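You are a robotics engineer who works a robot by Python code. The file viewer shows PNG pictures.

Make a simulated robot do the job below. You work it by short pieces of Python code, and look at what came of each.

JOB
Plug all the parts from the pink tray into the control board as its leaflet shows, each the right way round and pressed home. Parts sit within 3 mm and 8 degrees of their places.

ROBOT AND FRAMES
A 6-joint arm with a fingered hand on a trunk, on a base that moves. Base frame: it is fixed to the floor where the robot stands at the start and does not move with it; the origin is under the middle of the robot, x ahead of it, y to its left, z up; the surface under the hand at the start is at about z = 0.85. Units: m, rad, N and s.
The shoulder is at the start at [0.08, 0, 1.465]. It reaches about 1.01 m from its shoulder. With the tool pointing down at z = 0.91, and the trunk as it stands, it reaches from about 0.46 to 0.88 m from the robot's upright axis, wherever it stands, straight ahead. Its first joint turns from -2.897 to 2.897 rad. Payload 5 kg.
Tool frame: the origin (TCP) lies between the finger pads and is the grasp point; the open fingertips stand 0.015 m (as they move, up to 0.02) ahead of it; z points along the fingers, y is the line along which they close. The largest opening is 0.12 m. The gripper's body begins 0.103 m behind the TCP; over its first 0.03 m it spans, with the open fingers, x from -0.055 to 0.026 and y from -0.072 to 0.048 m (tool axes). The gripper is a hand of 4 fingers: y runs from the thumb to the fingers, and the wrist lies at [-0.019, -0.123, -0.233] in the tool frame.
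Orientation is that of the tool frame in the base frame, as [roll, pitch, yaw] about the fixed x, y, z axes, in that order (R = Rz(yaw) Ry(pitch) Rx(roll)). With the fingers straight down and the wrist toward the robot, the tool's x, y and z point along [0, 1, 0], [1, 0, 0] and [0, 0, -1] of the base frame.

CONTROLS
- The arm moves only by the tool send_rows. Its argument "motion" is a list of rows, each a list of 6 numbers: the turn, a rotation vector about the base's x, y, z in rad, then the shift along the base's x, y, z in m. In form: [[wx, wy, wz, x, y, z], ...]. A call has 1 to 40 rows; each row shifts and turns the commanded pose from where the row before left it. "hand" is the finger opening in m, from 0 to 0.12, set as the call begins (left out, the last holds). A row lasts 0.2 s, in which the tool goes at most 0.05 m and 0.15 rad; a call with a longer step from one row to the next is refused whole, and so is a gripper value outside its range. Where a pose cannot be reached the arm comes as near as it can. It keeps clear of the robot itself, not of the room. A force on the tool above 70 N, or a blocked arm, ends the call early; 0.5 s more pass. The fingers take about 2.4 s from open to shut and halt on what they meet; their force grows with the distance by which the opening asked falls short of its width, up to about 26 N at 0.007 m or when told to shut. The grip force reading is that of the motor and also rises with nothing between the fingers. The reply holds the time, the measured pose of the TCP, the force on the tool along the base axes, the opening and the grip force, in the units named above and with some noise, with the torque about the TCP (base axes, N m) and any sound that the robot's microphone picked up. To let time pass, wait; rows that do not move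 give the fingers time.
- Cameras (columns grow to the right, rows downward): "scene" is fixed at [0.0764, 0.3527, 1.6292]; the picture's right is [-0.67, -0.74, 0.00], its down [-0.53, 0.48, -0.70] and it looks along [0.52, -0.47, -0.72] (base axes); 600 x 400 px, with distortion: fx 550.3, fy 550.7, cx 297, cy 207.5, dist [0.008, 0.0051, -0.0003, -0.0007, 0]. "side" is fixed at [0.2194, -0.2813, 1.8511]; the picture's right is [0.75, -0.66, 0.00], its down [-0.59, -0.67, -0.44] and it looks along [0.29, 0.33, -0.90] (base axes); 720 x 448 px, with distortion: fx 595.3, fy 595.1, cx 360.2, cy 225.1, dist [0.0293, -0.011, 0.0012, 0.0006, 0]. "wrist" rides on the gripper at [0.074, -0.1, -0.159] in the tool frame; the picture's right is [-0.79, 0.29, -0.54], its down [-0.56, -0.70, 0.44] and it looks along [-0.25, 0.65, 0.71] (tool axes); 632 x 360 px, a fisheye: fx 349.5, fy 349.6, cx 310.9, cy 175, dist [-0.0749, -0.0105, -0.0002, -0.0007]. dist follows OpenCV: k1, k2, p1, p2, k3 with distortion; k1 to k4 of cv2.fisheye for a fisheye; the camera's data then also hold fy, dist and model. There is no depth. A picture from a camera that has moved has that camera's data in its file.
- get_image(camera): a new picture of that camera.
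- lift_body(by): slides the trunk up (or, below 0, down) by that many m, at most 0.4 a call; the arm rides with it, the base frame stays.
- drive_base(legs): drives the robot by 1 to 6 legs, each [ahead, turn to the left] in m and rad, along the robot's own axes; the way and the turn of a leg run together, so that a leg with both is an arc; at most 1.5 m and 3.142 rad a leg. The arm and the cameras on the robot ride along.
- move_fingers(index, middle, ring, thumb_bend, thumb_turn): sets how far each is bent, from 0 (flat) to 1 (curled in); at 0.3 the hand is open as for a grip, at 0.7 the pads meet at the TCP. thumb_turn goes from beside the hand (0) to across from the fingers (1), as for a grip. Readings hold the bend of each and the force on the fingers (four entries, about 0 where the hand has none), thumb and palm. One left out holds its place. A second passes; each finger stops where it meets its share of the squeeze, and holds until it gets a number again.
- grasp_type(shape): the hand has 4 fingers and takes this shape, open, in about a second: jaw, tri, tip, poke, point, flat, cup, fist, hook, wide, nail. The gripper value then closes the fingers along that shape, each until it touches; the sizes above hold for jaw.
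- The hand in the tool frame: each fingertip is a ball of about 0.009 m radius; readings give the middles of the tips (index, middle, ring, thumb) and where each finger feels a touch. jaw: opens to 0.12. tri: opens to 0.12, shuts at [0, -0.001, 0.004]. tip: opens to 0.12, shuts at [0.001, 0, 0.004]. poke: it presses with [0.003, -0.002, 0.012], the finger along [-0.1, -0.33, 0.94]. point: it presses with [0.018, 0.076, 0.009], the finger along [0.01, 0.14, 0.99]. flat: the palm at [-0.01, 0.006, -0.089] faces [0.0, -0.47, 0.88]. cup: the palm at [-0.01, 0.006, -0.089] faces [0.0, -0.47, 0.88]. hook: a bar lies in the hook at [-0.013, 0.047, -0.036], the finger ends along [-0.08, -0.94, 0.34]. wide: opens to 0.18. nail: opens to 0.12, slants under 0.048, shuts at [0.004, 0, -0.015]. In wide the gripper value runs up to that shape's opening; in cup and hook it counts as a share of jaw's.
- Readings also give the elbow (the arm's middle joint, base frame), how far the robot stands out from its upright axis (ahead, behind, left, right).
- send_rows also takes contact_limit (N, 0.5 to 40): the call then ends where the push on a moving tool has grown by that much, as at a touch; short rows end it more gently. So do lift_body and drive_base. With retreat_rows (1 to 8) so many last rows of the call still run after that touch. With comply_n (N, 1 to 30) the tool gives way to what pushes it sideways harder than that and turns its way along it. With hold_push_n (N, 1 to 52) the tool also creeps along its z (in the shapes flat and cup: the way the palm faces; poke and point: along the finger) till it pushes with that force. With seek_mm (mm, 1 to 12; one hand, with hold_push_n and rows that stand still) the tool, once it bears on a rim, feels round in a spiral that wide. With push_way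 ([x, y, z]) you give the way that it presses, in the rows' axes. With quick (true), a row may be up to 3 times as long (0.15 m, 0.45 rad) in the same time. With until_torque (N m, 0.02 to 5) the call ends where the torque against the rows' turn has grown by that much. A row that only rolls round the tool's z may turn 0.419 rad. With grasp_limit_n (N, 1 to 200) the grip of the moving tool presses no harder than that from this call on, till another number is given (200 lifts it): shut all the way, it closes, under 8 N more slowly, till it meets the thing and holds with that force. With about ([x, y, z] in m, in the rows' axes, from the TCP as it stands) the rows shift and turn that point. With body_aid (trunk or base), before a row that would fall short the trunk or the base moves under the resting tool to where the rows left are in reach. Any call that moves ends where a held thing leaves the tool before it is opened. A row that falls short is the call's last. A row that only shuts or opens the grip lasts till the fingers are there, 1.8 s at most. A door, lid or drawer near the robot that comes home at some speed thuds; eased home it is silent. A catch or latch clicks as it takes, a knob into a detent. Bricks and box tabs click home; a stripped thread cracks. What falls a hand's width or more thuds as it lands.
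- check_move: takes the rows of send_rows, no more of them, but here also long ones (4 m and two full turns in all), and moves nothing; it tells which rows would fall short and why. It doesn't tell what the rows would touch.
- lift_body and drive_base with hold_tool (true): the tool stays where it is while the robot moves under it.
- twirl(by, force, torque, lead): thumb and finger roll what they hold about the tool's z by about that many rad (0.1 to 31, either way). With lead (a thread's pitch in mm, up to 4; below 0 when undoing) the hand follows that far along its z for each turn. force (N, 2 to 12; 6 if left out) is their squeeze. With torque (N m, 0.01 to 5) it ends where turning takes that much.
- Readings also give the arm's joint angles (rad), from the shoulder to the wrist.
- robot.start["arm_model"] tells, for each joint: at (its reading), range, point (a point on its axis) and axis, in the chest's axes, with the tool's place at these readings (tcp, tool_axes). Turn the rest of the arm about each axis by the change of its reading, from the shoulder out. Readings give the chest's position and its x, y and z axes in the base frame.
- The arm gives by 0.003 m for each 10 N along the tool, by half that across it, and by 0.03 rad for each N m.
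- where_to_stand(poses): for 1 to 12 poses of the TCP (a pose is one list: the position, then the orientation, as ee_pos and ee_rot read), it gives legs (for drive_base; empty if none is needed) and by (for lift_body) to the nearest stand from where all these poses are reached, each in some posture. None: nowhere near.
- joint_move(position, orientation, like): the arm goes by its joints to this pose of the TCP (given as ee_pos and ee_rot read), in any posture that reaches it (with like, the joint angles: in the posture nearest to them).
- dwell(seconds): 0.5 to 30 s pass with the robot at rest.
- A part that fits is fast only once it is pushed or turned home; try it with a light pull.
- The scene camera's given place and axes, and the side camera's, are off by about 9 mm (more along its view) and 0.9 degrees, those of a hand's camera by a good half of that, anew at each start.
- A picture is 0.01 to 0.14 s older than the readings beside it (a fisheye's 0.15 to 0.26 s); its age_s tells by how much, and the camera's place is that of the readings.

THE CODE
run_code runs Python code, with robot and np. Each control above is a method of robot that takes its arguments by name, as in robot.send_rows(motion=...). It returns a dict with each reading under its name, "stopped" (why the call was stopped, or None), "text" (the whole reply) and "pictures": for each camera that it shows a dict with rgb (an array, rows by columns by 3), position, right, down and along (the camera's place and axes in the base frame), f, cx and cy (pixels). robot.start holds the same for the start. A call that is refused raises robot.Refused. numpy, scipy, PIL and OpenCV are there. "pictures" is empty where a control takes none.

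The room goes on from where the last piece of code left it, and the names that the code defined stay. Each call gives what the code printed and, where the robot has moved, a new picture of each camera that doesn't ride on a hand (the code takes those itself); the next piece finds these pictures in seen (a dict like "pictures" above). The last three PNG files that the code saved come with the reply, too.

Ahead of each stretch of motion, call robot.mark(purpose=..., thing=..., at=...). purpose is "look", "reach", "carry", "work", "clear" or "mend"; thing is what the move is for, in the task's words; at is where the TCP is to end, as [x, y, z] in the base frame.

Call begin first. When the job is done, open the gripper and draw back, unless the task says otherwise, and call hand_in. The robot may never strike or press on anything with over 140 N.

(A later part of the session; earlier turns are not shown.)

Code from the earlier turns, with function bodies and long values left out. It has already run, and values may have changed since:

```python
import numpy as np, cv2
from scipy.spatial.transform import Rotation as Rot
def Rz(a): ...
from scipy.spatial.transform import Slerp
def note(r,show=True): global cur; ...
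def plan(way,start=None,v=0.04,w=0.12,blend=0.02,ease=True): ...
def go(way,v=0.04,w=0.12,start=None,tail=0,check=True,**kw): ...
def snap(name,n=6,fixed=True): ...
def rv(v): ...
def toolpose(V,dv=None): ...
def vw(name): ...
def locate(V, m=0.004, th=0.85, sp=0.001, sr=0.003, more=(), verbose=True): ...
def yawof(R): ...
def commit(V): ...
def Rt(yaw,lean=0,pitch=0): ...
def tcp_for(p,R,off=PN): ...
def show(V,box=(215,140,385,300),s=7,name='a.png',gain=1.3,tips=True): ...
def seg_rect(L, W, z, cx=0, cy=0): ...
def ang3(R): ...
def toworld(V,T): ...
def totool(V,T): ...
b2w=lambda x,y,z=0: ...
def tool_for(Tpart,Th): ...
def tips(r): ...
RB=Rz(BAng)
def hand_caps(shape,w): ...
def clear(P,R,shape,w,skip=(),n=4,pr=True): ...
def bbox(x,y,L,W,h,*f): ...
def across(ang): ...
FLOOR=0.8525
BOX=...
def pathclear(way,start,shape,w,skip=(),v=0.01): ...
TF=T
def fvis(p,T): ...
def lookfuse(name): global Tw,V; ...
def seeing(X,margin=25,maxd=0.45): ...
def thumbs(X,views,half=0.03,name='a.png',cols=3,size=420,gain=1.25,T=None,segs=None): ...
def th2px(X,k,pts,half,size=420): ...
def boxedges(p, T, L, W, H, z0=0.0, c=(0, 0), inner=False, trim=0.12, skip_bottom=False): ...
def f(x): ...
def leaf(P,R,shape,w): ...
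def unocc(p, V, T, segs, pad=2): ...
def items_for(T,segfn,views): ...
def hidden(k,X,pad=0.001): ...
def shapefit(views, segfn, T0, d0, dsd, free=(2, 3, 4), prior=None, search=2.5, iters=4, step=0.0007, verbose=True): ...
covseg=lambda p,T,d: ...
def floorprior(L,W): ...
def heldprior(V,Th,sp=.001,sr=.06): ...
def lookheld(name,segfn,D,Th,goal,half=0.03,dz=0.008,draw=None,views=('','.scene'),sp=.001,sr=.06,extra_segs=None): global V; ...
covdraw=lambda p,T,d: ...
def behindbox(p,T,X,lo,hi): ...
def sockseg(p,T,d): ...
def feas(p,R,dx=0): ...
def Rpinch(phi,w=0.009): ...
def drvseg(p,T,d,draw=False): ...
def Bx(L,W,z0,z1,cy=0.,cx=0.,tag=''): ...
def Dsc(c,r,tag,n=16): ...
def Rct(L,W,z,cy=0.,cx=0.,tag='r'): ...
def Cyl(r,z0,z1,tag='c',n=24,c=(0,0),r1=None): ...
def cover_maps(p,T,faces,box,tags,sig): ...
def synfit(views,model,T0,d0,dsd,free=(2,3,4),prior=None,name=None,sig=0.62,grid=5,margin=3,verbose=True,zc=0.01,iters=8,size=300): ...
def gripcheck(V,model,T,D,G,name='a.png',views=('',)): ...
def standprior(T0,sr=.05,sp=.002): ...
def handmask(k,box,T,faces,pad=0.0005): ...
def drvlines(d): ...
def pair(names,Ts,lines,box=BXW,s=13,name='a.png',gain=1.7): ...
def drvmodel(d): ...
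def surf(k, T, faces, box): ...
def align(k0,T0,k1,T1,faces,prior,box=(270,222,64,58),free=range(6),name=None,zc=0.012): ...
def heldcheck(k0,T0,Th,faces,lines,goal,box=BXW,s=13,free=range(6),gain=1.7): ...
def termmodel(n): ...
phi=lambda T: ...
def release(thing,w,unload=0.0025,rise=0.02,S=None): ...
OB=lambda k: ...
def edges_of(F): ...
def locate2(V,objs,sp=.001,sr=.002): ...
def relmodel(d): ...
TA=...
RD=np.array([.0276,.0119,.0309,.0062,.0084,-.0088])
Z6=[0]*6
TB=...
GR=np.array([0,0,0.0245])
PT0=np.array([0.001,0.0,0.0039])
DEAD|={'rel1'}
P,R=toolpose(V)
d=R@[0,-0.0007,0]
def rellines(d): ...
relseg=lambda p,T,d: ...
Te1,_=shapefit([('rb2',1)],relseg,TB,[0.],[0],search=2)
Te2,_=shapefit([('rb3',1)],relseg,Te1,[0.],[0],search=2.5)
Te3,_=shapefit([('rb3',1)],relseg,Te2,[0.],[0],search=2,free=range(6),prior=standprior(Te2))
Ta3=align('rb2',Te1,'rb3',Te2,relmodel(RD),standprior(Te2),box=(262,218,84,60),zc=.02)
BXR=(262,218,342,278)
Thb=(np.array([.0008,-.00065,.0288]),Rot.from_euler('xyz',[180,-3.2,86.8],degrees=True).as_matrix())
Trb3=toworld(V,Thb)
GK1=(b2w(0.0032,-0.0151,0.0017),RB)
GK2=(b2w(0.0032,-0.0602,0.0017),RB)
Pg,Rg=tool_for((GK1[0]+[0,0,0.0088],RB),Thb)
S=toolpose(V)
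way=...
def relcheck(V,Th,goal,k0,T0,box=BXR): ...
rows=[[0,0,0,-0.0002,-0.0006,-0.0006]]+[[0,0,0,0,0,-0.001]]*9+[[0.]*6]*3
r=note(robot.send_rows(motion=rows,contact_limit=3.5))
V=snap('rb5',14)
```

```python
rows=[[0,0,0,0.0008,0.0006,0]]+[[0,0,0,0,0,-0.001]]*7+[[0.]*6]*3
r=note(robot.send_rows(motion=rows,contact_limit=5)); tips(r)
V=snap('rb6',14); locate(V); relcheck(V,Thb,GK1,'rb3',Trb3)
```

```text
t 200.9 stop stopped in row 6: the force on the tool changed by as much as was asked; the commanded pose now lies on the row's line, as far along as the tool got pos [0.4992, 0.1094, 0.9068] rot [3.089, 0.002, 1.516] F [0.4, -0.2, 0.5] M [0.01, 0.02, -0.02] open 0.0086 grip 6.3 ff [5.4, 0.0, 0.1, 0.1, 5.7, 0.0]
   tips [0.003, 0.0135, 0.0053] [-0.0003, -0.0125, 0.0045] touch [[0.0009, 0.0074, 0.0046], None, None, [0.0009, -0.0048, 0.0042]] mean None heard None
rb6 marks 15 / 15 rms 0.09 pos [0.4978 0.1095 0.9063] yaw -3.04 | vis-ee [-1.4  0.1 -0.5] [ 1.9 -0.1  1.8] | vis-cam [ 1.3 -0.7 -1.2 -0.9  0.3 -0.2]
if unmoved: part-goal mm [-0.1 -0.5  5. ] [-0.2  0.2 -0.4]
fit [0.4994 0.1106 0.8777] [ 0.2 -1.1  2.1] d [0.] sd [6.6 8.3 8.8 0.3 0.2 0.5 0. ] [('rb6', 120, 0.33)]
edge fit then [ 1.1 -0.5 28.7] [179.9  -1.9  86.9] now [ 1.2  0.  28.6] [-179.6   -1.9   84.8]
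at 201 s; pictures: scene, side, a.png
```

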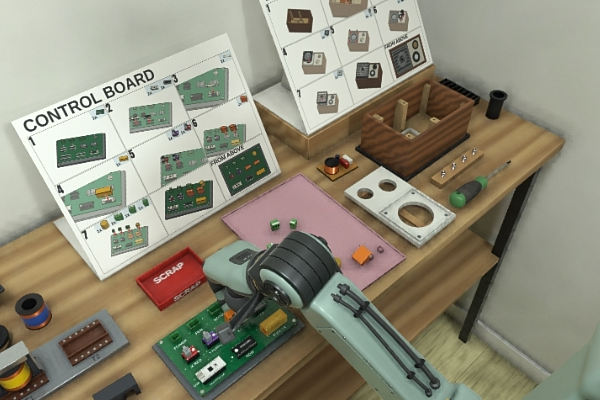

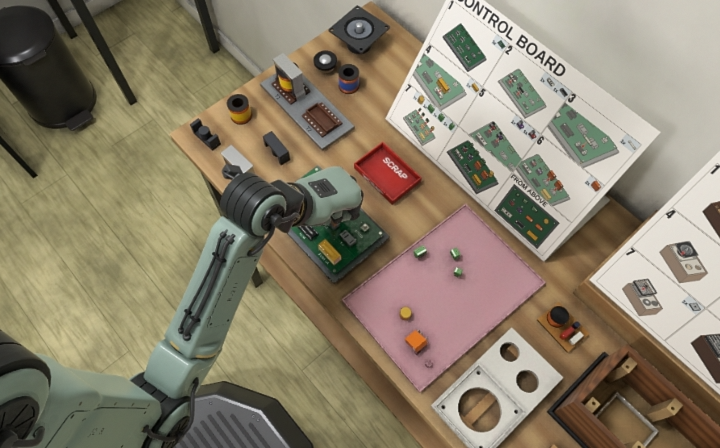

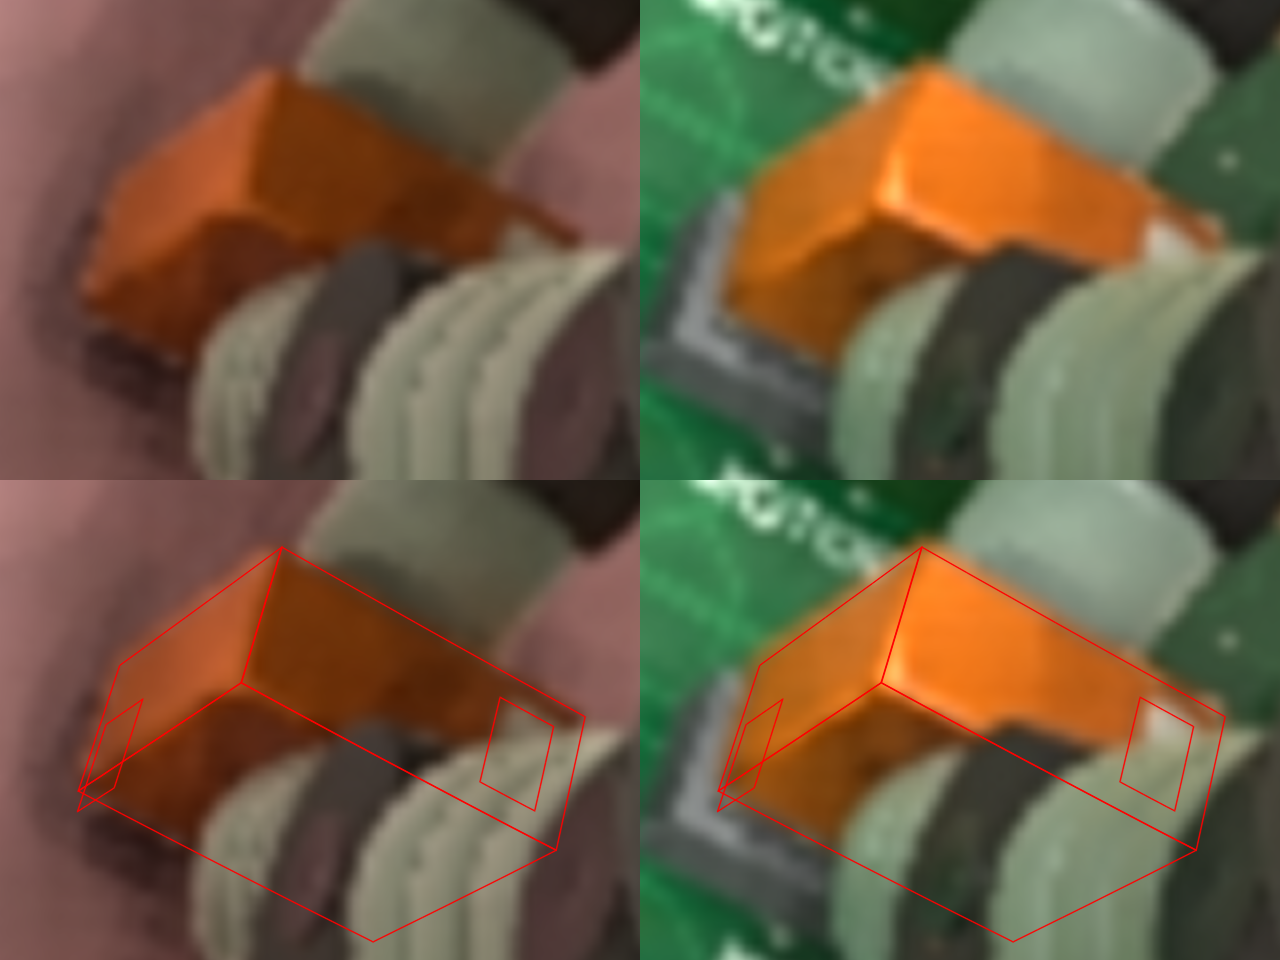

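```python
robot.mark(purpose='work',thing='relay',at=[float(x) for x in toolpose(V)[0]-[0,0,0.005]])
r=note(robot.send_rows(motion=[[0.]*6]*4,hand=0.0,grasp_limit_n=14,hold_push_n=12,seek_mm=2,push_way=[0,0,-1])); tips(r); print(r['text'][-500:])
V=snap('rb7',14); locate(V); relcheck(V,Thb,GK1,'rb3',Trb3)
```

```text
t 212.8 stop stopped in row 4: it sank and bears again, or is held from two sides; the commanded pose is now the measured one pos [0.4988, 0.109, 0.9017] rot [3.079, -0.001, 1.513] F [0.4, -0.1, 2.6] M [-0.06, 0.02, -0.02] open 0.0065 grip 13.8 ff [13.8, 0.0, 0.0, 0.0, 12.4, 0.0]
   tips [0.0025, 0.0123, 0.005] [0.0006, -0.0133, 0.0037] touch [[0.0027, 0.0069, 0.0047], None, None, [0.0029, -0.0058, 0.0044]] mean [0.24, 0.0, 5.92] heard snap
9615]
joints allow a turn about the tool's z of: [1.047, -1.571]
the tool went since the first touch: [-0.0005, 0.0001, -0.0041]
trunk travel left (down, up): [-0.645, 0.195]
robot x, y, heading: [-0.0457, -0.001, -0.002]
stands out: [0.591, 0.296, 0.338, 0.338]
chest position: [-0.0464, 0.0002, 1.3652]
chest axes: [[1.0, 0.0001, 0.0], [-0.0001, 1.0, 0.0], [0.0, 0.0, 1.0]]
heard: snap
stopped in row 4: it sank and bears again, or is held from two sides; the commanded pose is now the measured one
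rb7 marks 13 / 13 rms 0.09 pos [0.4967 0.1089 0.9016] yaw -3.07 | vis-ee [-2.1 -0.1 -0.1] [0.5 0.3 4.3] | vis-cam [-0.   0.3 -1.  -0.7  0.2 -1.3]
if unmoved: part-goal mm [-0.9 -1.1  0.3] [-0.1 -0.4 -0.4]
fit [0.499  0.1104 0.8731] [-1.6 -2.1  2.1] d [0.] sd [6.6 8.3 9.5 0.3 0.2 0.5 0. ] [('rb7', 118, 0.43)]
edge fit then [ 1.1 -0.5 28.7] [179.9  -1.9  86.9] now [ 1.6  0.4 28.6] [178.7  -1.5  84.8]
at 213 s; pictures: scene, side, a.png
```

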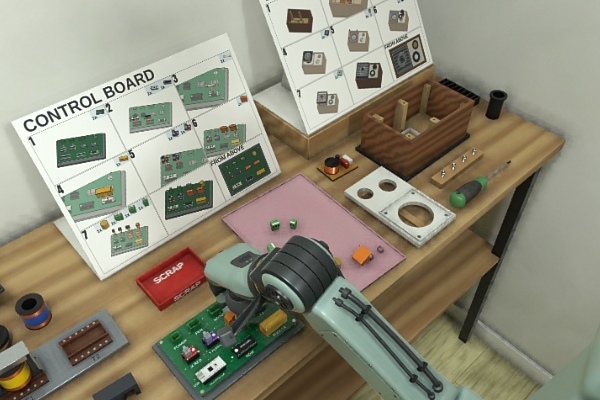

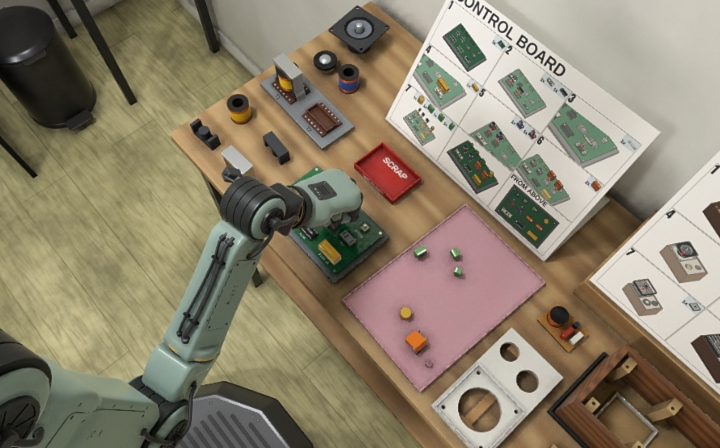

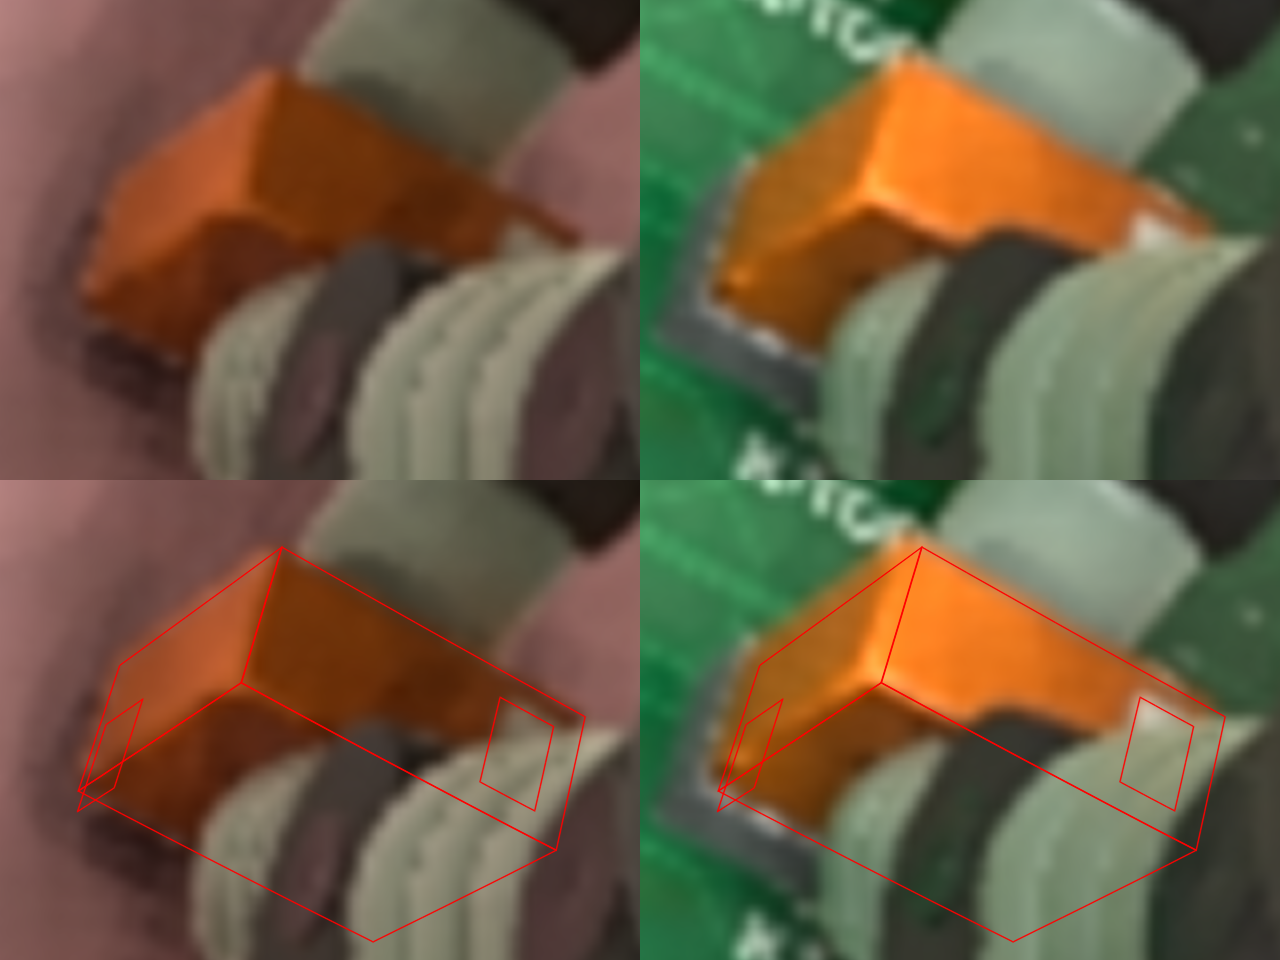

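```python
BOX['s_K1']=bbox(0.0032,-0.0151,0.029,0.0135,0.0332); DEAD|={'K1top'}
TA,_=synfit([('fuse5',1),('pur1',1),('pur2',1),('rb1',1),('rb7.scene',.5),('rb7.side',.5)],relmodel,TA,RD,Z6,free=range(6),iters=12)
Rx=lambda a: rv([np.radians(a),0,0])
def Rtl(yaw,al,w=.012): return Rz(np.radians(yaw))@Rx(al)@Rpinch(0,w)
def obb(P,R,w,T,lo,hi,shape='tip'):
    pts,rad,nm=hand_caps(shape,w); Q=(pts@R.T+P-T[0])@T[1]; d=np.maximum(np.array(lo)-Q,Q-np.array(hi)); dist=np.linalg.norm(np.clip(d,0,None),axis=1)+np.minimum(d.max(1),0)-rad
    return {k:round(float(min(dist[i] for i in range(len(nm)) if nm[i]==k))*1000,1) for k in dict.fromkeys(nm) if k!='cam'}
BOX.pop('relA',None); BOX.pop('fuse',None)
for s,nm in ((1,'crL'),(-1,'crR')):
    c=TF[0]+TF[1]@[0,s*.0131,0]; BOX[nm]=(c[0],c[1],-2,.0068,.0116,0.8635); c=TF[0]+TF[1]@[0,s*.0173,0]; BOX[nm+'e']=(c[0],c[1],-2,.002,.008,0.8635)
G1=np.array([0.0012,-0.0035,0.017]); g1=TA[0]+TA[1]@G1; ya=np.degrees(np.arctan2(-TA[1][1,2],-TA[1][0,2])); tilt=np.degrees(np.arcsin(-TA[1][2,1])); print(g1,ya,tilt)
q0=cur['joint angles']
for al in (15,25,32,40):
    R=Rtl(ya,al,.028); P=tcp_for(g1,R,PT0); print(al,feas(P,R)); clear(P,R,'tip',.0285,n=5); print('   ',obb(P,R,.038,TA,(-.0062,-.014,.006),(.0062,.014,.0312)))
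print('set-down / regrip')
for c in ((0.53,-0.165),(0.56,-0.17)):
  for psi in (0,-30,-45,-60,-90):
    for al in (-33,-45):
        R=Rtl(psi,al,.028); print(c,psi,al,feas(tcp_for(np.r_[c,.87],R,PT0),R),'|',feas(tcp_for(np.r_[c,.87],Rtl(psi+90,-45),PT0),Rtl(psi+90,-45)))
for al in (30,40,45,50): R=Rtl(0.5,al); P=tcp_for(GK2[0]+[0,0,.0245],R,PT0); print('K2',al,feas(P,R)); clear(P,R,'tip',.02)
```

```text
syn [ 0.4833 -0.1499  0.8648] [-90.5 -65.4  88.6] d  sd [1.2 1.5 0.9 0.  0.  0. ] [('fuse5', 4.3), ('pur1', 7.9), ('pur2', 8.5), ('rb1', 9.5), ('rb7.scene', 8.0), ('rb7.side', 6.4)]
[ 0.4662 -0.152   0.8673] -1.8277547968540548 24.580809342445065
15  2.20  2.12  2.03  1.92  1.79  1.64  1.51
[(1.4, 'floor', 'tnail'), (2.1, 'crL', 'thumb'), (2.5, 'crLe', 'thumb'), (17.5, 'rimN', 'thumb'), (25.2, 'crR', 'thumb')]
    {'index': 8.0, 'thumb': 4.0, 'inail': 19.2, 'tnail': 15.1, 'middle': 17.0, 'ring': 36.9}
25  2.11  2.03  1.93  1.81  1.68  1.53  1.39
[(1.3, 'floor', 'inail'), (2.2, 'crL', 'thumb'), (2.5, 'crLe', 'thumb'), (17.4, 'rimN', 'thumb'), (23.4, 'crR', 'middle')]
    {'index': 8.0, 'thumb': 4.0, 'inail': 19.2, 'tnail': 15.1, 'middle': 17.0, 'ring': 37.6}
32  2.04  1.95  1.85  1.73  1.59  1.43  1.28
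[(1.4, 'floor', 'inail'), (2.2, 'crL', 'thumb'), (2.6, 'crLe', 'thumb'), (17.4, 'rimN', 'thumb'), (18.6, 'crRe', 'ring')]
    {'index': 8.0, 'thumb': 4.0, 'inail': 19.1, 'tnail': 15.1, 'middle': 17.3, 'ring': 37.7}
40  1.95  1.86  1.75  1.62  1.47  1.30  1.13
[(1.8, 'floor', 'inail'), (2.3, 'crL', 'thumb'), (2.6, 'crLe', 'thumb'), (13.4, 'crRe', 'ring'), (14.1, 'crR', 'ring')]
    {'index': 8.0, 'thumb': 4.0, 'inail': 19.1, 'tnail': 15.1, 'middle': 17.9, 'ring': 36.8}
set-down / regrip
(0.53, -0.165) 0 -33  2.19  2.11  2.01  1.89  1.76  1.61  1.48 |  1.87  1.78  1.67  1.55  1.40  1.22  1.04
(0.53, -0.165) 0 -45  2.15  2.06  1.95  1.83  1.69  1.53  1.38 |  1.87  1.78  1.67  1.55  1.40  1.22  1.04
(0.53, -0.165) -30 -33  1.97  1.90  1.80  1.69  1.55  1.40  1.25 |  2.16  2.07  1.96  1.83  1.69  1.53  1.38
(0.53, -0.165) -30 -45  1.86  1.78  1.67  1.55  1.40  1.22  1.04 |  2.16  2.07  1.96  1.83  1.69  1.53  1.38
(0.53, -0.165) -45 -33  1.83  1.75  1.65  1.54  1.40  1.23  1.07 |  2.25  2.15  2.04  1.91  1.77  1.60  1.46
(0.53, -0.165) -45 -45  1.68  1.59  1.48  1.35  1.19  0.98  0.75 |  2.25  2.15  2.04  1.91  1.77  1.60  1.46
(0.53, -0.165) -60 -33  1.66  1.58  1.49  1.36  1.22  1.03  0.83 |  2.27  2.18  2.06  1.94  1.79  1.63  1.49
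(0.53, -0.165) -60 -45  1.48  1.39  1.27  1.12  0.93  0.63    -- |  2.27  2.18  2.06  1.94  1.79  1.63  1.49
(0.53, -0.165) -90 -33    --    --    --  0.95  0.73    --    -- |  2.16  2.07  1.96  1.83  1.69  1.53  1.38
(0.53, -0.165) -90 -45    --    --    --  0.37    --    --    -- |  2.16  2.07  1.96  1.83  1.69  1.53  1.38
(0.56, -0.17) 0 -33  2.10  2.02  1.92  1.81  1.68  1.53  1.39 |  1.78  1.69  1.59  1.46  1.30  1.11  0.92
(0.56, -0.17) 0 -45  2.07  1.98  1.87  1.75  1.61  1.44  1.29 |  1.78  1.69  1.59  1.46  1.30  1.11  0.92
(0.56, -0.17) -30 -33  1.88  1.80  1.70  1.59  1.45  1.29  1.13 |  2.08  1.99  1.88  1.76  1.61  1.45  1.30
(0.56, -0.17) -30 -45  1.76  1.68  1.57  1.44  1.29  1.10  0.90 |  2.08  1.99  1.88  1.76  1.61  1.45  1.30
(0.56, -0.17) -45 -33  1.72  1.64  1.54  1.43  1.28  1.10  0.92 |  2.17  2.07  1.96  1.84  1.69  1.53  1.38
(0.56, -0.17) -45 -45  1.57  1.48  1.36  1.22  1.05  0.81  0.47 |  2.17  2.07  1.96  1.84  1.69  1.53  1.38
(0.56, -0.17) -60 -33  1.54  1.46  1.36  1.23  1.07  0.85  0.58 |  2.20  2.10  1.99  1.86  1.72  1.56  1.41
(0.56, -0.17) -60 -45  1.35  1.25  1.12  0.96  0.71    --    -- |  2.20  2.10  1.99  1.86  1.72  1.56  1.41
(0.56, -0.17) -90 -33    --    --    --  0.72  0.21    --    -- |  2.08  1.98  1.88  1.75  1.61  1.44  1.29
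(0.56, -0.17) -90 -45    --    --    --    --    --    --    -- |  2.08  1.98  1.88  1.75  1.61  1.44  1.29
K2 30  2.30  2.22  2.13  2.01  1.89  1.74  1.62
[(7.8, 's_cover', 'thumb'), (9.4, 's_shaft', 'index'), (11.2, 's_K2', 'thumb'), (12.0, 's_pot', 'inail')]
K2 40  2.25  2.16  2.05  1.93  1.80  1.65  1.51
[(7.7, 's_cover', 'thumb'), (9.0, 's_shaft', 'index'), (11.3, 's_K2', 'thumb'), (12.3, 's_pot', 'inail')]
K2 45  2.21  2.12  2.01  1.89  1.75  1.59  1.45
[(7.6, 's_cover', 'thumb'), (8.7, 's_shaft', 'index'), (11.3, 's_K2', 'thumb'), (12.7, 's_pot', 'inail')]
K2 50  2.17  2.08  1.96  1.84  1.69  1.52  1.37
[(7.4, 's_cover', 'thumb'), (8.4, 's_shaft', 'index'), (11.4, 's_K2', 'thumb'), (13.2, 's_pot', 'inail')]
at 213 s; pictures: none, as the robot has not moved
```

```python
G1=np.array([0.002,-0.0035,0.017]); g1=TA[0]+TA[1]@G1
Ra=Rtl(ya,38,.028); Pa=tcp_for(g1,Ra,PT0); print(Pa); clear(Pa,Ra,'tip',.044,n=5); print(obb(Pa,Ra,.044,TA,(-.0062,-.014,0),(.0062,.014,.0312)))
S0=toolpose(V); S1=(S0[0]+[0,0,0.02],S0[1])
way=[(S1[0]+[-0.003,-0.03,0.008],Rtl(0,4)),(Pa+[0.002,0.03,0.045],Ra),(Pa+[0,0,0.024],Ra)]
pathclear(way,S1,'tip',0.044); print(robot.check_move(motion=plan([S1]+way+[(Pa,Ra)],S0,0.032))['text'][:100])
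S=release('relay',0.022,unload=0.001)
robot.mark(purpose='mend',thing='tipped relay',at=[float(x) for x in Pa])
r=go(way,v=0.032,w=0.11,start=S,tail=4,hand=0.044); tips(r)
V=snap('ra1',12); locate(V); print('aim',Pa+[0,0,0.024]); show(V,(0,0,632,360),2,'b.png',gain=1.0)
T1,_=synfit([('ra1',1)],relmodel,TA,RD,Z6,free=(3,4),name='a.png',size=450)
```

```text
[ 0.466  -0.1549  0.8704]
[(2.4, 'floor', 'inail'), (9.0, 'crL', 'thumb'), (9.8, 'crLe', 'thumb'), (11.3, 'rimN', 'thumb'), (15.1, 'crRe', 'ring')]
{'index': 5.0, 'thumb': 7.0, 'inail': 16.0, 'tnail': 18.1, 'middle': 17.8, 'ring': 37.0}
path: least room at [0.4958 0.0995 0.9241] [(18.5, 's_K1', 'index'), (20.8, 's_cover', 'tnail')]
every row is in reach
fingertips at the last pose, as now bent (base frame): [[0.482, -0.15, 0.868],
t 215.2 stop None pos [0.499, 0.1083, 0.922] rot [3.081, -0.002, 1.517] F [0.3, -0.2, 0.5] M [0.01, -0.01, 0.02] open 0.0216 grip 0.1 ff [0.0, 0.0, 0.0, 0.0, 0.0, 0.1]
t 218.1 stop None pos [0.4668, -0.1551, 0.8943] rot [-3.138, -0.664, 1.484] F [-0.2, -0.6, 0.1] M [0.02, 0.0, 0.0] open 0.0412 grip 0.0 ff [0.0, 0.0, 0.1, 0.0, 0.0, 0.0]
   tips [0.0003, 0.0307, 0.0052] [-0.0003, -0.0323, 0.004] touch None mean [-0.33, -0.14, -0.31] heard None
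ra1 marks 15 / 15 rms 0.16 pos [ 0.4661 -0.1543  0.8943] yaw -4.78 | vis-ee [-0.7  0.8  0. ] [-2.5 -0.4  1.2] | vis-cam [ 0.2  0.4 -0.6  0.7 -1.1 -0.4]
aim [ 0.466  -0.1549  0.8944]
syn [ 0.4822 -0.1499  0.8648] [-90.5 -65.4  88.6] d  sd [0. 0.] [('ra1', 9.0)]
at 218 s; pictures: scene, side, b.png, a.png
```

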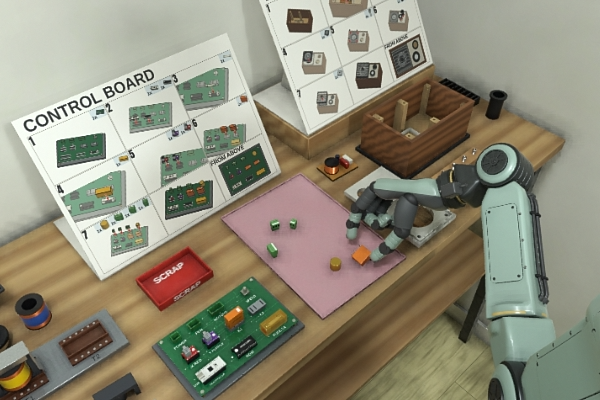

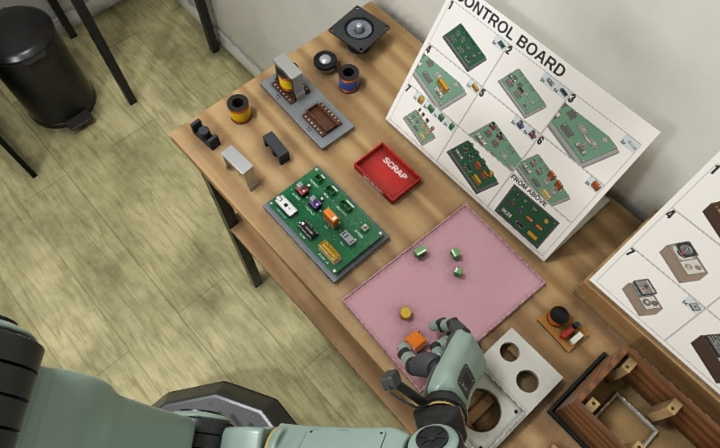

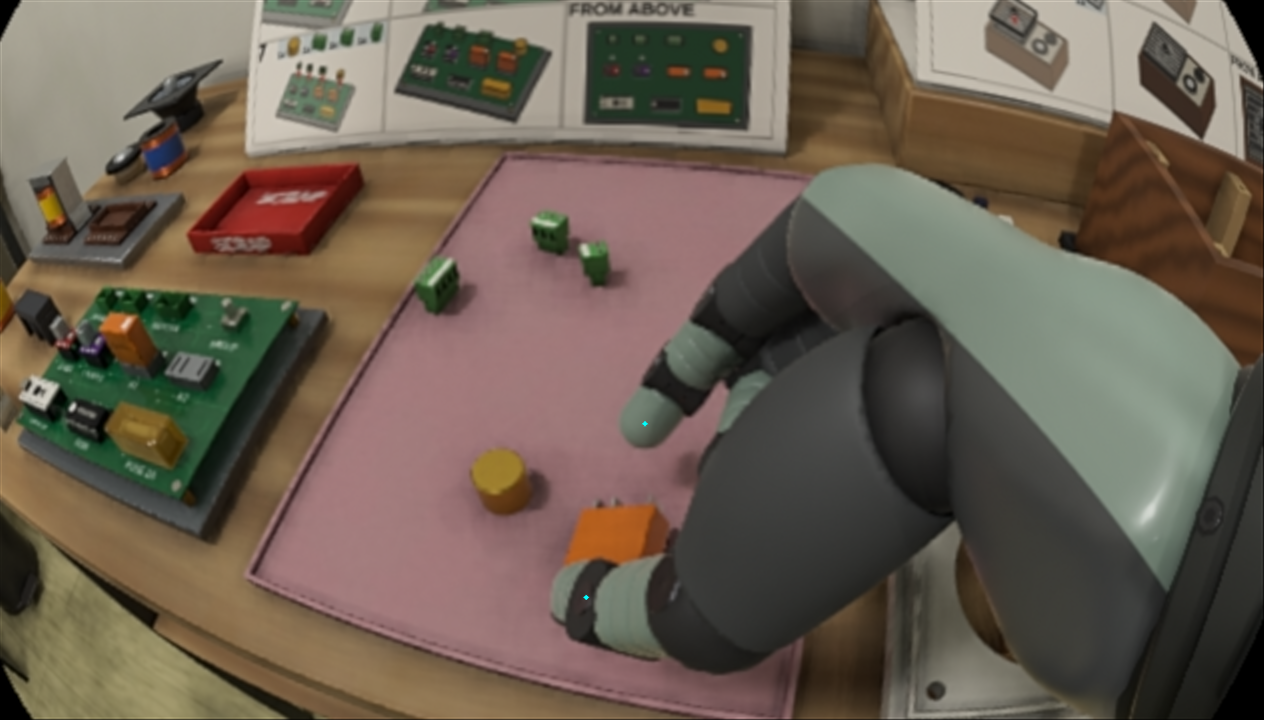

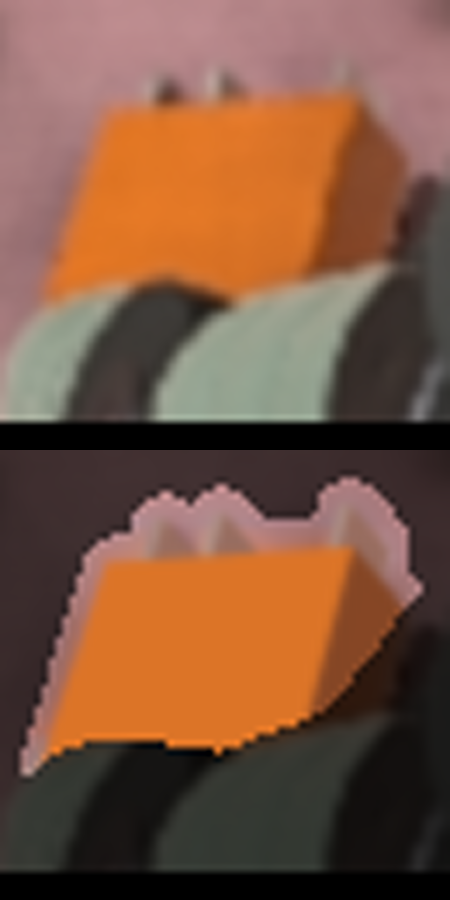

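```python
commit(V)
TA,_=synfit([('fuse5',1),('pur1',.7),('pur2',.7),('ra1',1),('rb7.scene',.5),('rb7.side',.5)],relmodel,TA,RD,Z6,free=range(6),iters=12)
g1=TA[0]+TA[1]@G1; Pa=tcp_for(g1,Ra,PT0)
r=go([(Pa+[0,0,0.01],Ra),(Pa,Ra)],v=0.006,start=toolpose(V),tail=3,contact_limit=4); tips(r)
V=snap('ra2',14); locate(V); print('aim',Pa); P,R=toolpose(V)
ft=np.array(r['fingertips'])[[0,3]]@R.T+P; print('balls in the part frame',(ft-TA[0])@TA[1]*1000)
thumbs(g1,['ra2','ra2.scene'],0.04,'a.png',T=TA,segs=edges_of(relmodel(RD)),cols=2,size=640)
```

```text
syn [ 0.4832 -0.1499  0.8646] [-89.  -65.4  87.2] d  sd [1.5 1.7 1.1 0.  0.  0. ] [('fuse5', 4.3), ('pur1', 8.0), ('pur2', 8.7), ('ra1', 9.7), ('rb7.scene', 7.8), ('rb7.side', 6.1)]
t 220.1 stop None pos [0.4691, -0.1553, 0.871] rot [3.129, -0.663, 1.495] F [-0.1, 0.4, -0.9] M [0.0, -0.02, 0.0] open 0.0412 grip 0.0 ff [0.1, 0.0, 0.0, 0.0, 0.1, 0.1]
   tips [0.0003, 0.0307, 0.0052] [-0.0003, -0.0323, 0.004] touch None mean [0.18, 0.28, -0.24] heard None
ra2 marks 10 / 10 rms 0.12 pos [ 0.4666 -0.1555  0.8703] yaw -4.75 | vis-ee [-2.5 -0.2 -0.7] [ 1.7 -0.8  0.6] | vis-cam [-1.7  1.  -1.1  0.2  0.5 -0.3]
aim [ 0.4659 -0.1549  0.8705]
balls in the part frame [[  0.206   -4.8132 -14.4653]
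 [  0.5254  -2.791   48.5157]]
at 220 s; pictures: scene, side, a.png
```

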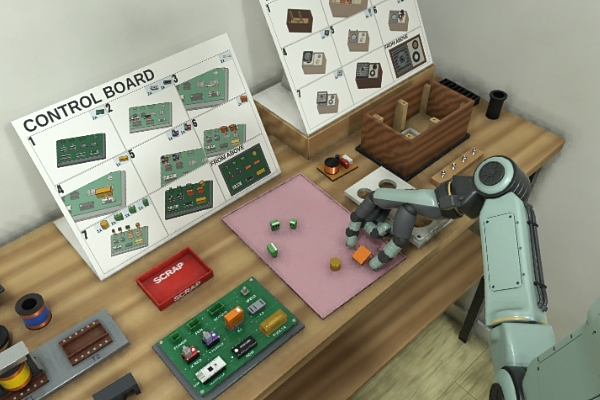

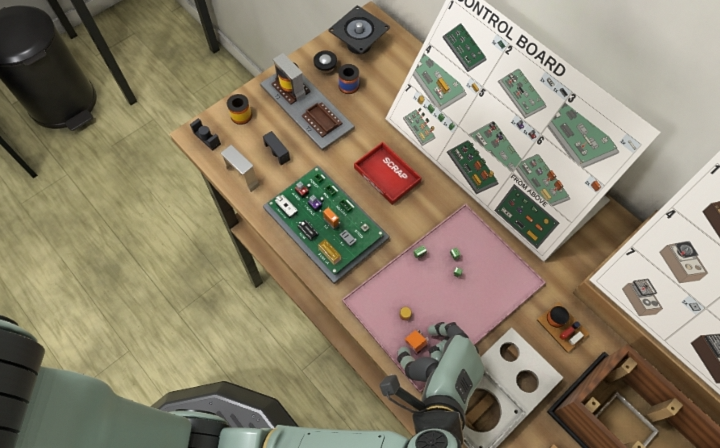

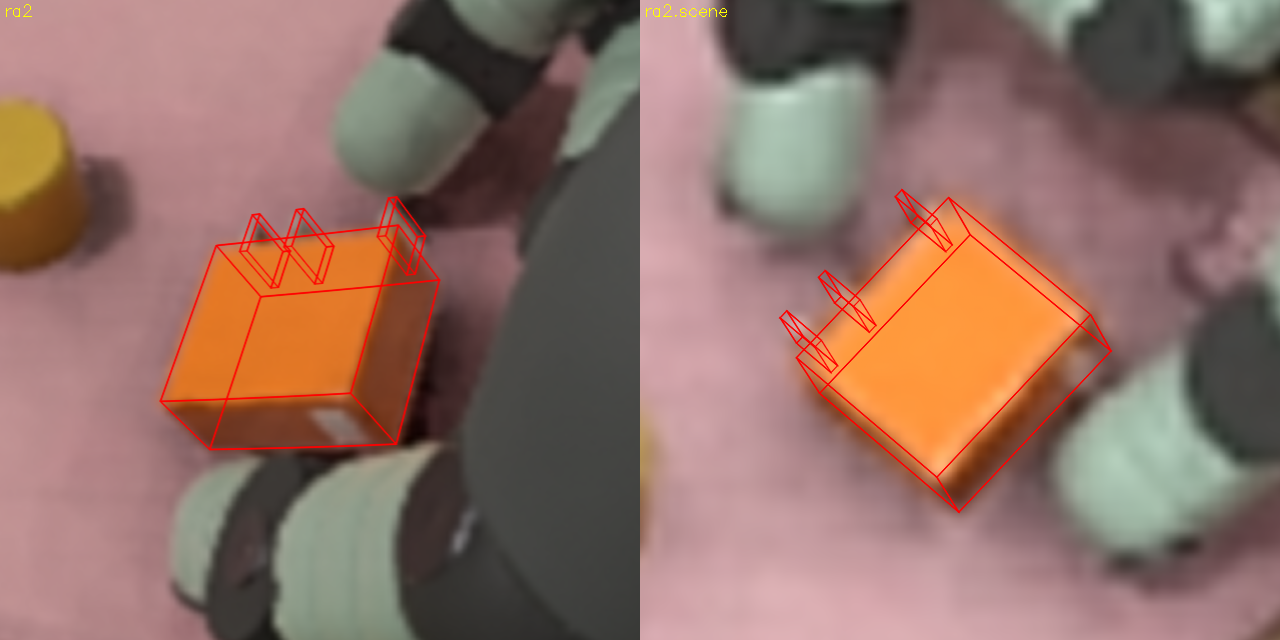

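```python
r=note(robot.send_rows(motion=[[0,0,0,0,0.0003,0.0008]]+[[0.]*6]*6,hand=0.0,grasp_limit_n=6)); tips(r)
V=snap('ra3',14); locate(V); P,R=toolpose(V)
Ta,_=synfit([('ra3',1),('ra3.scene',.6)],relmodel,TA,RD,Z6,free=range(6),prior=lambda t,R,d:np.r_[(t-TA[0])/.002,Rot.from_matrix(R@TA[1].T).as_rotvec()/.06],iters=12,margin=4)
print(np.round((Ta[0]-TA[0])*1000,1),ang3(TA[1].T@Ta[1])); ft=np.array(r['fingertips'])[[0,3]]@R.T+P; print('balls in the part frame',(ft-Ta[0])@Ta[1]*1000)
thumbs(g1,['ra3','ra3.scene'],0.04,'a.png',T=Ta,segs=edges_of(relmodel(RD)),cols=2,size=640)
```

```text
t 222.5 stop None pos [0.4691, -0.1553, 0.8711] rot [3.129, -0.663, 1.495] F [0.2, -0.7, -0.1] M [0.0, -0.01, -0.02] open 0.0218 grip 6.0 ff [7.3, 0.0, 0.1, 0.0, 6.6, 0.1]
   tips [0.0014, 0.0194, 0.0062] [-0.0004, -0.0219, 0.0038] touch [[0.0012, 0.0169, 0.0017], None, None, [-0.0004, -0.0148, 0.0048]] mean [0.03, -0.05, 0.27] heard None
ra3 marks 12 / 12 rms 0.12 pos [ 0.4667 -0.1555  0.8705] yaw -4.77 | vis-ee [-2.4 -0.2 -0.6] [ 2.3 -1.5  0.4] | vis-cam [-0.9  0.4 -1.3  0.3  0.6 -0.2]
syn [ 0.4851 -0.1508  0.8629] [-85.3 -64.5  82.7] d  sd [3.  3.5 2.3 0.1 0.1 0.2] [('ra3', 6.2), ('ra3.scene', 8.0)]
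[ 1.9 -1.  -1.7] [-0.4  2.   0.9]
balls in the part frame [[ 2.9568 -2.8523 -1.3089]
 [ 1.1968 -3.8487 40.0505]]
at 223 s; pictures: scene, side, a.png
```

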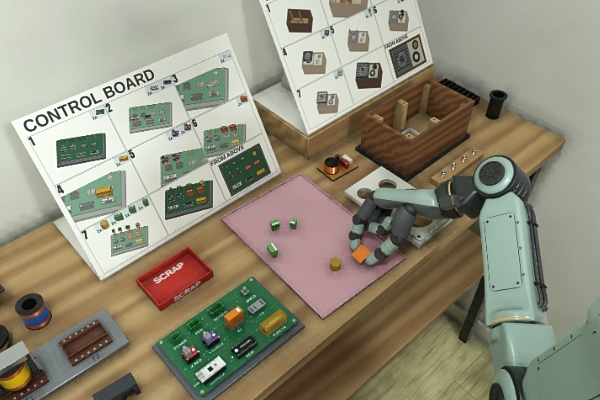

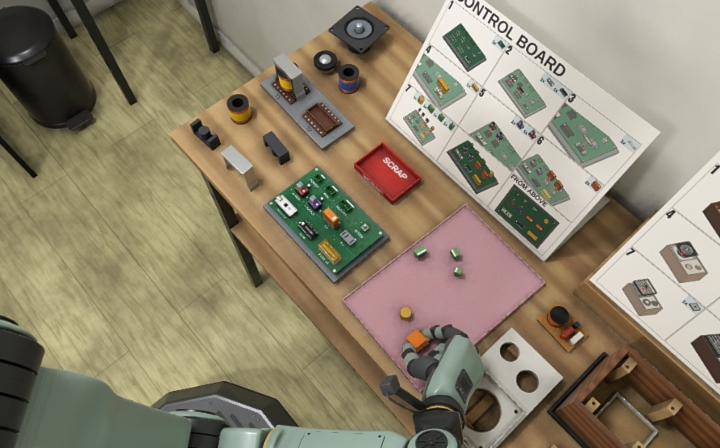

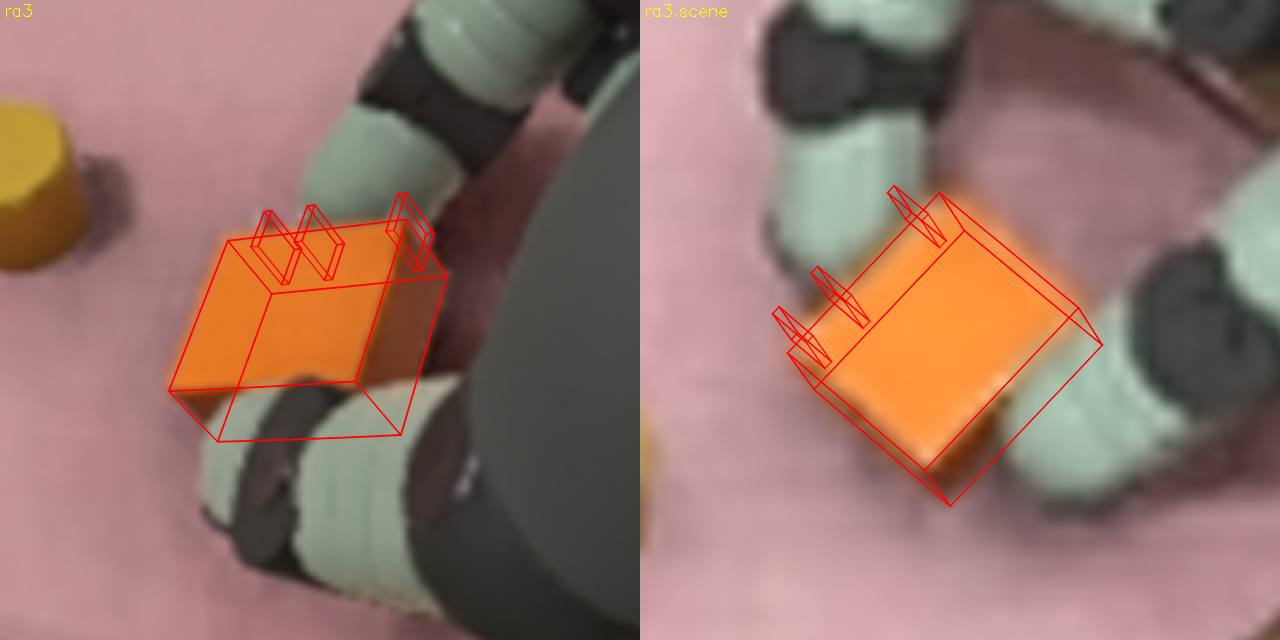

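```python
Ta=((Ta[0]+TA[0]+[.0012,0,0])/2,Slerp([0,1],Rot.from_matrix(np.array([Ta[1],TA[1]])))(0.4).as_matrix()); Tha=totool(V,Ta)
def onend(psi):
    zp=-across(psi); yp=np.array([0,0,-1.]); return np.c_[np.cross(yp,zp),yp,zp]
Re=onend(-45); CE=np.array([0.522,-0.168,FLOOR+0.014]); GE=(CE-Re@[0,0,0.0187],Re)
Pg,Rg=tool_for((GE[0]+[0,0,0.005],Re),Tha); print(Pg,yawof(Rg),ang3(Rg)); clear(Pg-[0,0,.005],Rg,'tip',.044)
S=toolpose(V); Rm=Slerp([0,1],Rot.from_matrix(np.array([S[1],Rg])))
way=[(S[0]+[0.002,0,0.012],S[1]),(S[0]+[0.014,0.0,0.022],Rm(0.2).as_matrix()),(Pg+[-0.005,0,0.012],Rm(0.93).as_matrix()),(Pg,Rg)]
# lowest corner of the relay along the way
Kc=np.array([(sx*.0062,sy*.014,z) for sx in(1,-1) for sy in(1,-1) for z in(0,.0312)]); P_,R_=S
for row in plan(way,S,0.02,0.1):
    P_=P_+row[3:]; R_=rv(row[:3])@R_; X=(Kc@Tha[1].T+Tha[0])@R_.T+P_; print(round(X[:,2].min()-FLOOR,4),round(X[:,0].min(),3),end=' | ')
robot.mark(purpose='mend',thing='tipped relay',at=[float(x) for x in Pg-[0,0,0.005]])
r=go(way,v=0.02,w=0.1,start=S,tail=4); tips(r)
V=snap('ra4',14); locate2(V,[OB('t2'),OB('t3')]); Tw=toworld(V,Tha)
Tb,_=synfit([('ra4',1),('ra4.scene',.6),('ra4.side',.6)],relmodel,Tw,RD,Z6,free=range(6),prior=heldprior(V,Tha,.001,.05),iters=12,margin=4)
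for T in (Tw,Tb): print('part-goal',np.round((T[0]-GE[0])*1000,1),np.round(np.degrees(Rot.from_matrix(T[1]@Re.T).as_rotvec()),1),'lowest',((Kc[1::2]@T[1].T+T[0])[:,2].min()-FLOOR)*1000)
thumbs(CE,['ra4','ra4.scene','ra4.side'],0.04,'a.png',T=Tb,segs=edges_of(relmodel(RD)),cols=3,size=440)
```

```text
[ 0.5248 -0.1662  0.8796] -44.0888157044684 [176.8  26.7  44.5]
[(4.5, 'floor', 'tnail'), (18.1, 'rimR', 'inail'), (20.3, 'knob', 'thumb'), (31.4, 'crL', 'tnail')]
0.008 0.454 | 0.0132 0.458 | 0.0152 0.462 | 0.0175 0.465 | 0.0164 0.469 | 0.0154 0.472 | 0.0146 0.476 | 0.0141 0.479 | 0.0137 0.483 | 0.0136 0.487 | 0.0138 0.49 | 0.0141 0.494 | 0.0147 0.498 | 0.0155 0.502 | 0.0088 0.507 | 0.005 0.509 | t 226.6 stop None pos [0.525, -0.1649, 0.8821] rot [3.083, 0.464, 0.77] F [0.1, 0.3, 0.5] M [-0.02, -0.01, -0.01] open 0.0218 grip 6.1 ff [7.2, 0.0, 0.0, 0.1, 6.3, 0.0]
   tips [0.0014, 0.0194, 0.0062] [0.0006, -0.022, 0.0044] touch [[0.002, 0.0165, 0.0018], None, None, [0.0009, -0.0142, 0.0043]] mean [0.17, -0.02, -0.24] heard None
  obj 0 [ 0.4 -2.3  0. ]
  obj 1 [ 0.9 -2.   0. ]
ra4 marks 2 / 2 rms 0.11 pos [ 0.5252 -0.1642  0.8813] yaw -44.25 | vis-ee [ 0.2  0.7 -0.8] [-0.5  2.5  2.2] | vis-cam [-0.5  0.5  0.6  0.3  0.7 -1.6]
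syn [ 0.535  -0.1805  0.8733] [-89.6  -3.3  41.5] d  sd [6.3 4.6 5.6 0.1 0.2 0.1] [('ra4', 4.6), ('ra4.scene', 13.8), ('ra4.side', 4.7)]
part-goal [0.3 2.  6.7] [-0.  -0.1 -0.2] lowest 6.664663770291179
part-goal [-0.3  0.7  6.8] [ 2.6 -2.1 -3.5] lowest 6.679633456863954
at 227 s; pictures: scene, side, a.png
```

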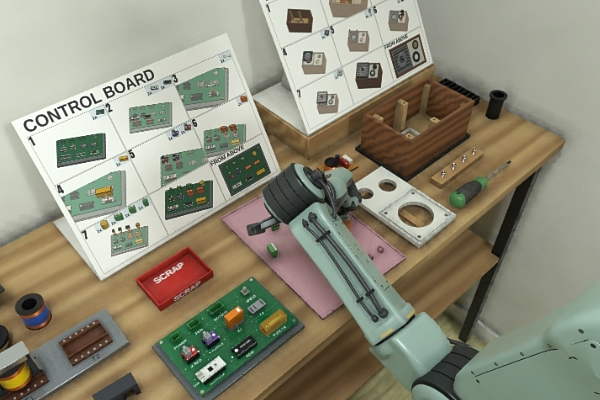

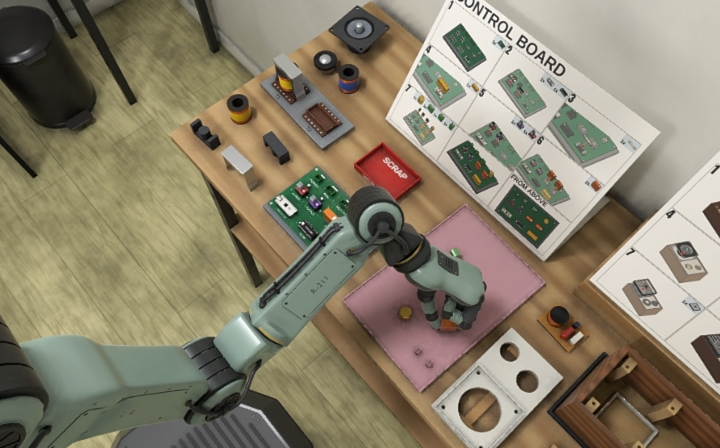

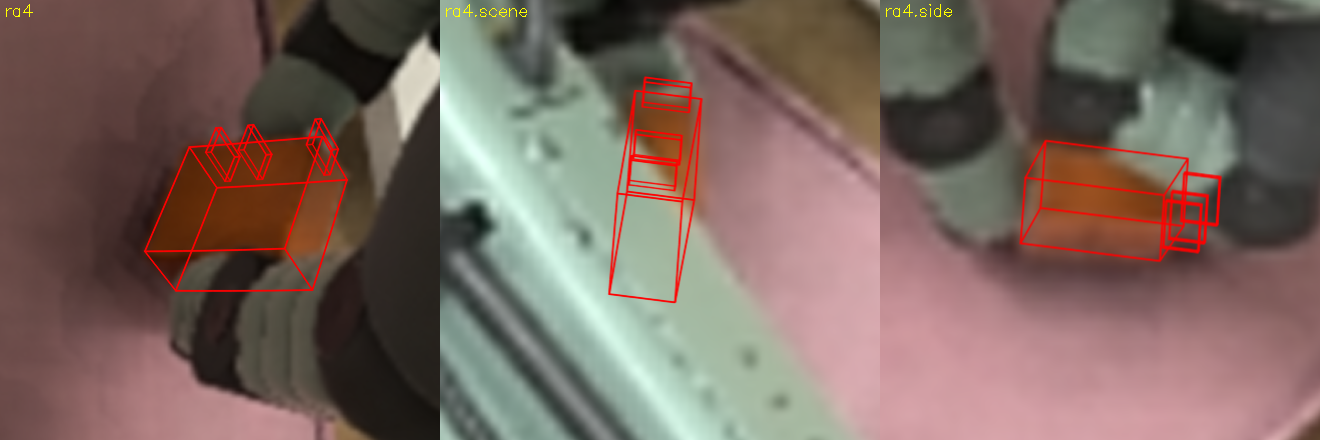

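```python
r=note(robot.send_rows(motion=[[0,0,0,0,0,-0.002]]*2+[[0,0,0,0,0,-0.001]]*6,contact_limit=2.5)); tips(r)
print(r['stopped'])
r=note(robot.send_rows(motion=[[0.]*6]*4,hand=0.044)); tips(r)
V=snap('ra5',14); locate2(V,[OB('t2'),OB('t3')])
T0=(np.r_[Tw[0][:2],GE[0][2]],Re)
Te,_=synfit([('ra5',1),('ra5.side',.6)],relmodel,T0,RD,Z6,free=(2,3,4),iters=15,margin=5); print((Te[0]-T0[0])*1000)
thumbs(CE,['ra5','ra5.scene','ra5.side'],0.04,'a.png',T=Te,segs=edges_of(relmodel(RD)),cols=3,size=440,gain=1.6)
show(V,(235,160,385,310),6,'b.png',gain=1.8)
```

```text
t 228.3 stop stopped in row 6: the force on the tool changed by as much as was asked; the commanded pose now lies on the row's line, as far along as the tool got pos [0.5261, -0.1642, 0.8774] rot [3.083, 0.464, 0.77] F [0.0, -0.5, 1.8] M [0.0, 0.01, -0.01] open 0.022 grip 6.3 ff [8.3, 0.0, 0.0, 0.1, 6.5, 0.0]
   tips [0.0014, 0.0194, 0.0062] [-0.0002, -0.0201, 0.0039] touch [[0.0011, 0.0171, 0.0037], None, None, [0.0004, -0.0123, 0.0036]] mean None heard None
stopped in row 6: the force on the tool changed by as much as was asked; the commanded pose now lies on the row's line, as far along as the tool got
t 230.3 stop None pos [0.5261, -0.1643, 0.8769] rot [3.083, 0.464, 0.77] F [-0.4, 0.2, 0.1] M [-0.01, 0.01, 0.0] open 0.0435 grip 0.0 ff [0.0, 0.0, 0.0, 0.0, 0.1, 0.0]
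   tips [-0.0002, 0.0315, 0.0051] [0.0003, -0.0325, 0.0047] touch None mean [-0.11, -0.18, 0.29] heard None
  obj 0 [-0.1 -2.4  0. ]
  obj 1 [ 0.4 -2.1  0. ]
ra5 marks 2 / 2 rms 0.09 pos [ 0.5255 -0.164   0.8746] yaw -44.23 | vis-ee [-0.6  0.3 -2.3] [-1.1  2.8  2.5] | vis-cam [-0.4  0.4  0.4  0.9  0.7 -1.6]
syn [ 0.5364 -0.1799  0.8665] [-90.    0.   45.8] d  sd [4.3 0.1 0.1] [('ra5', 7.4), ('ra5.side', 9.7)]
[ 0.8397 -0.7175  0.    ]
at 230 s; pictures: scene, side, a.png, b.png
```

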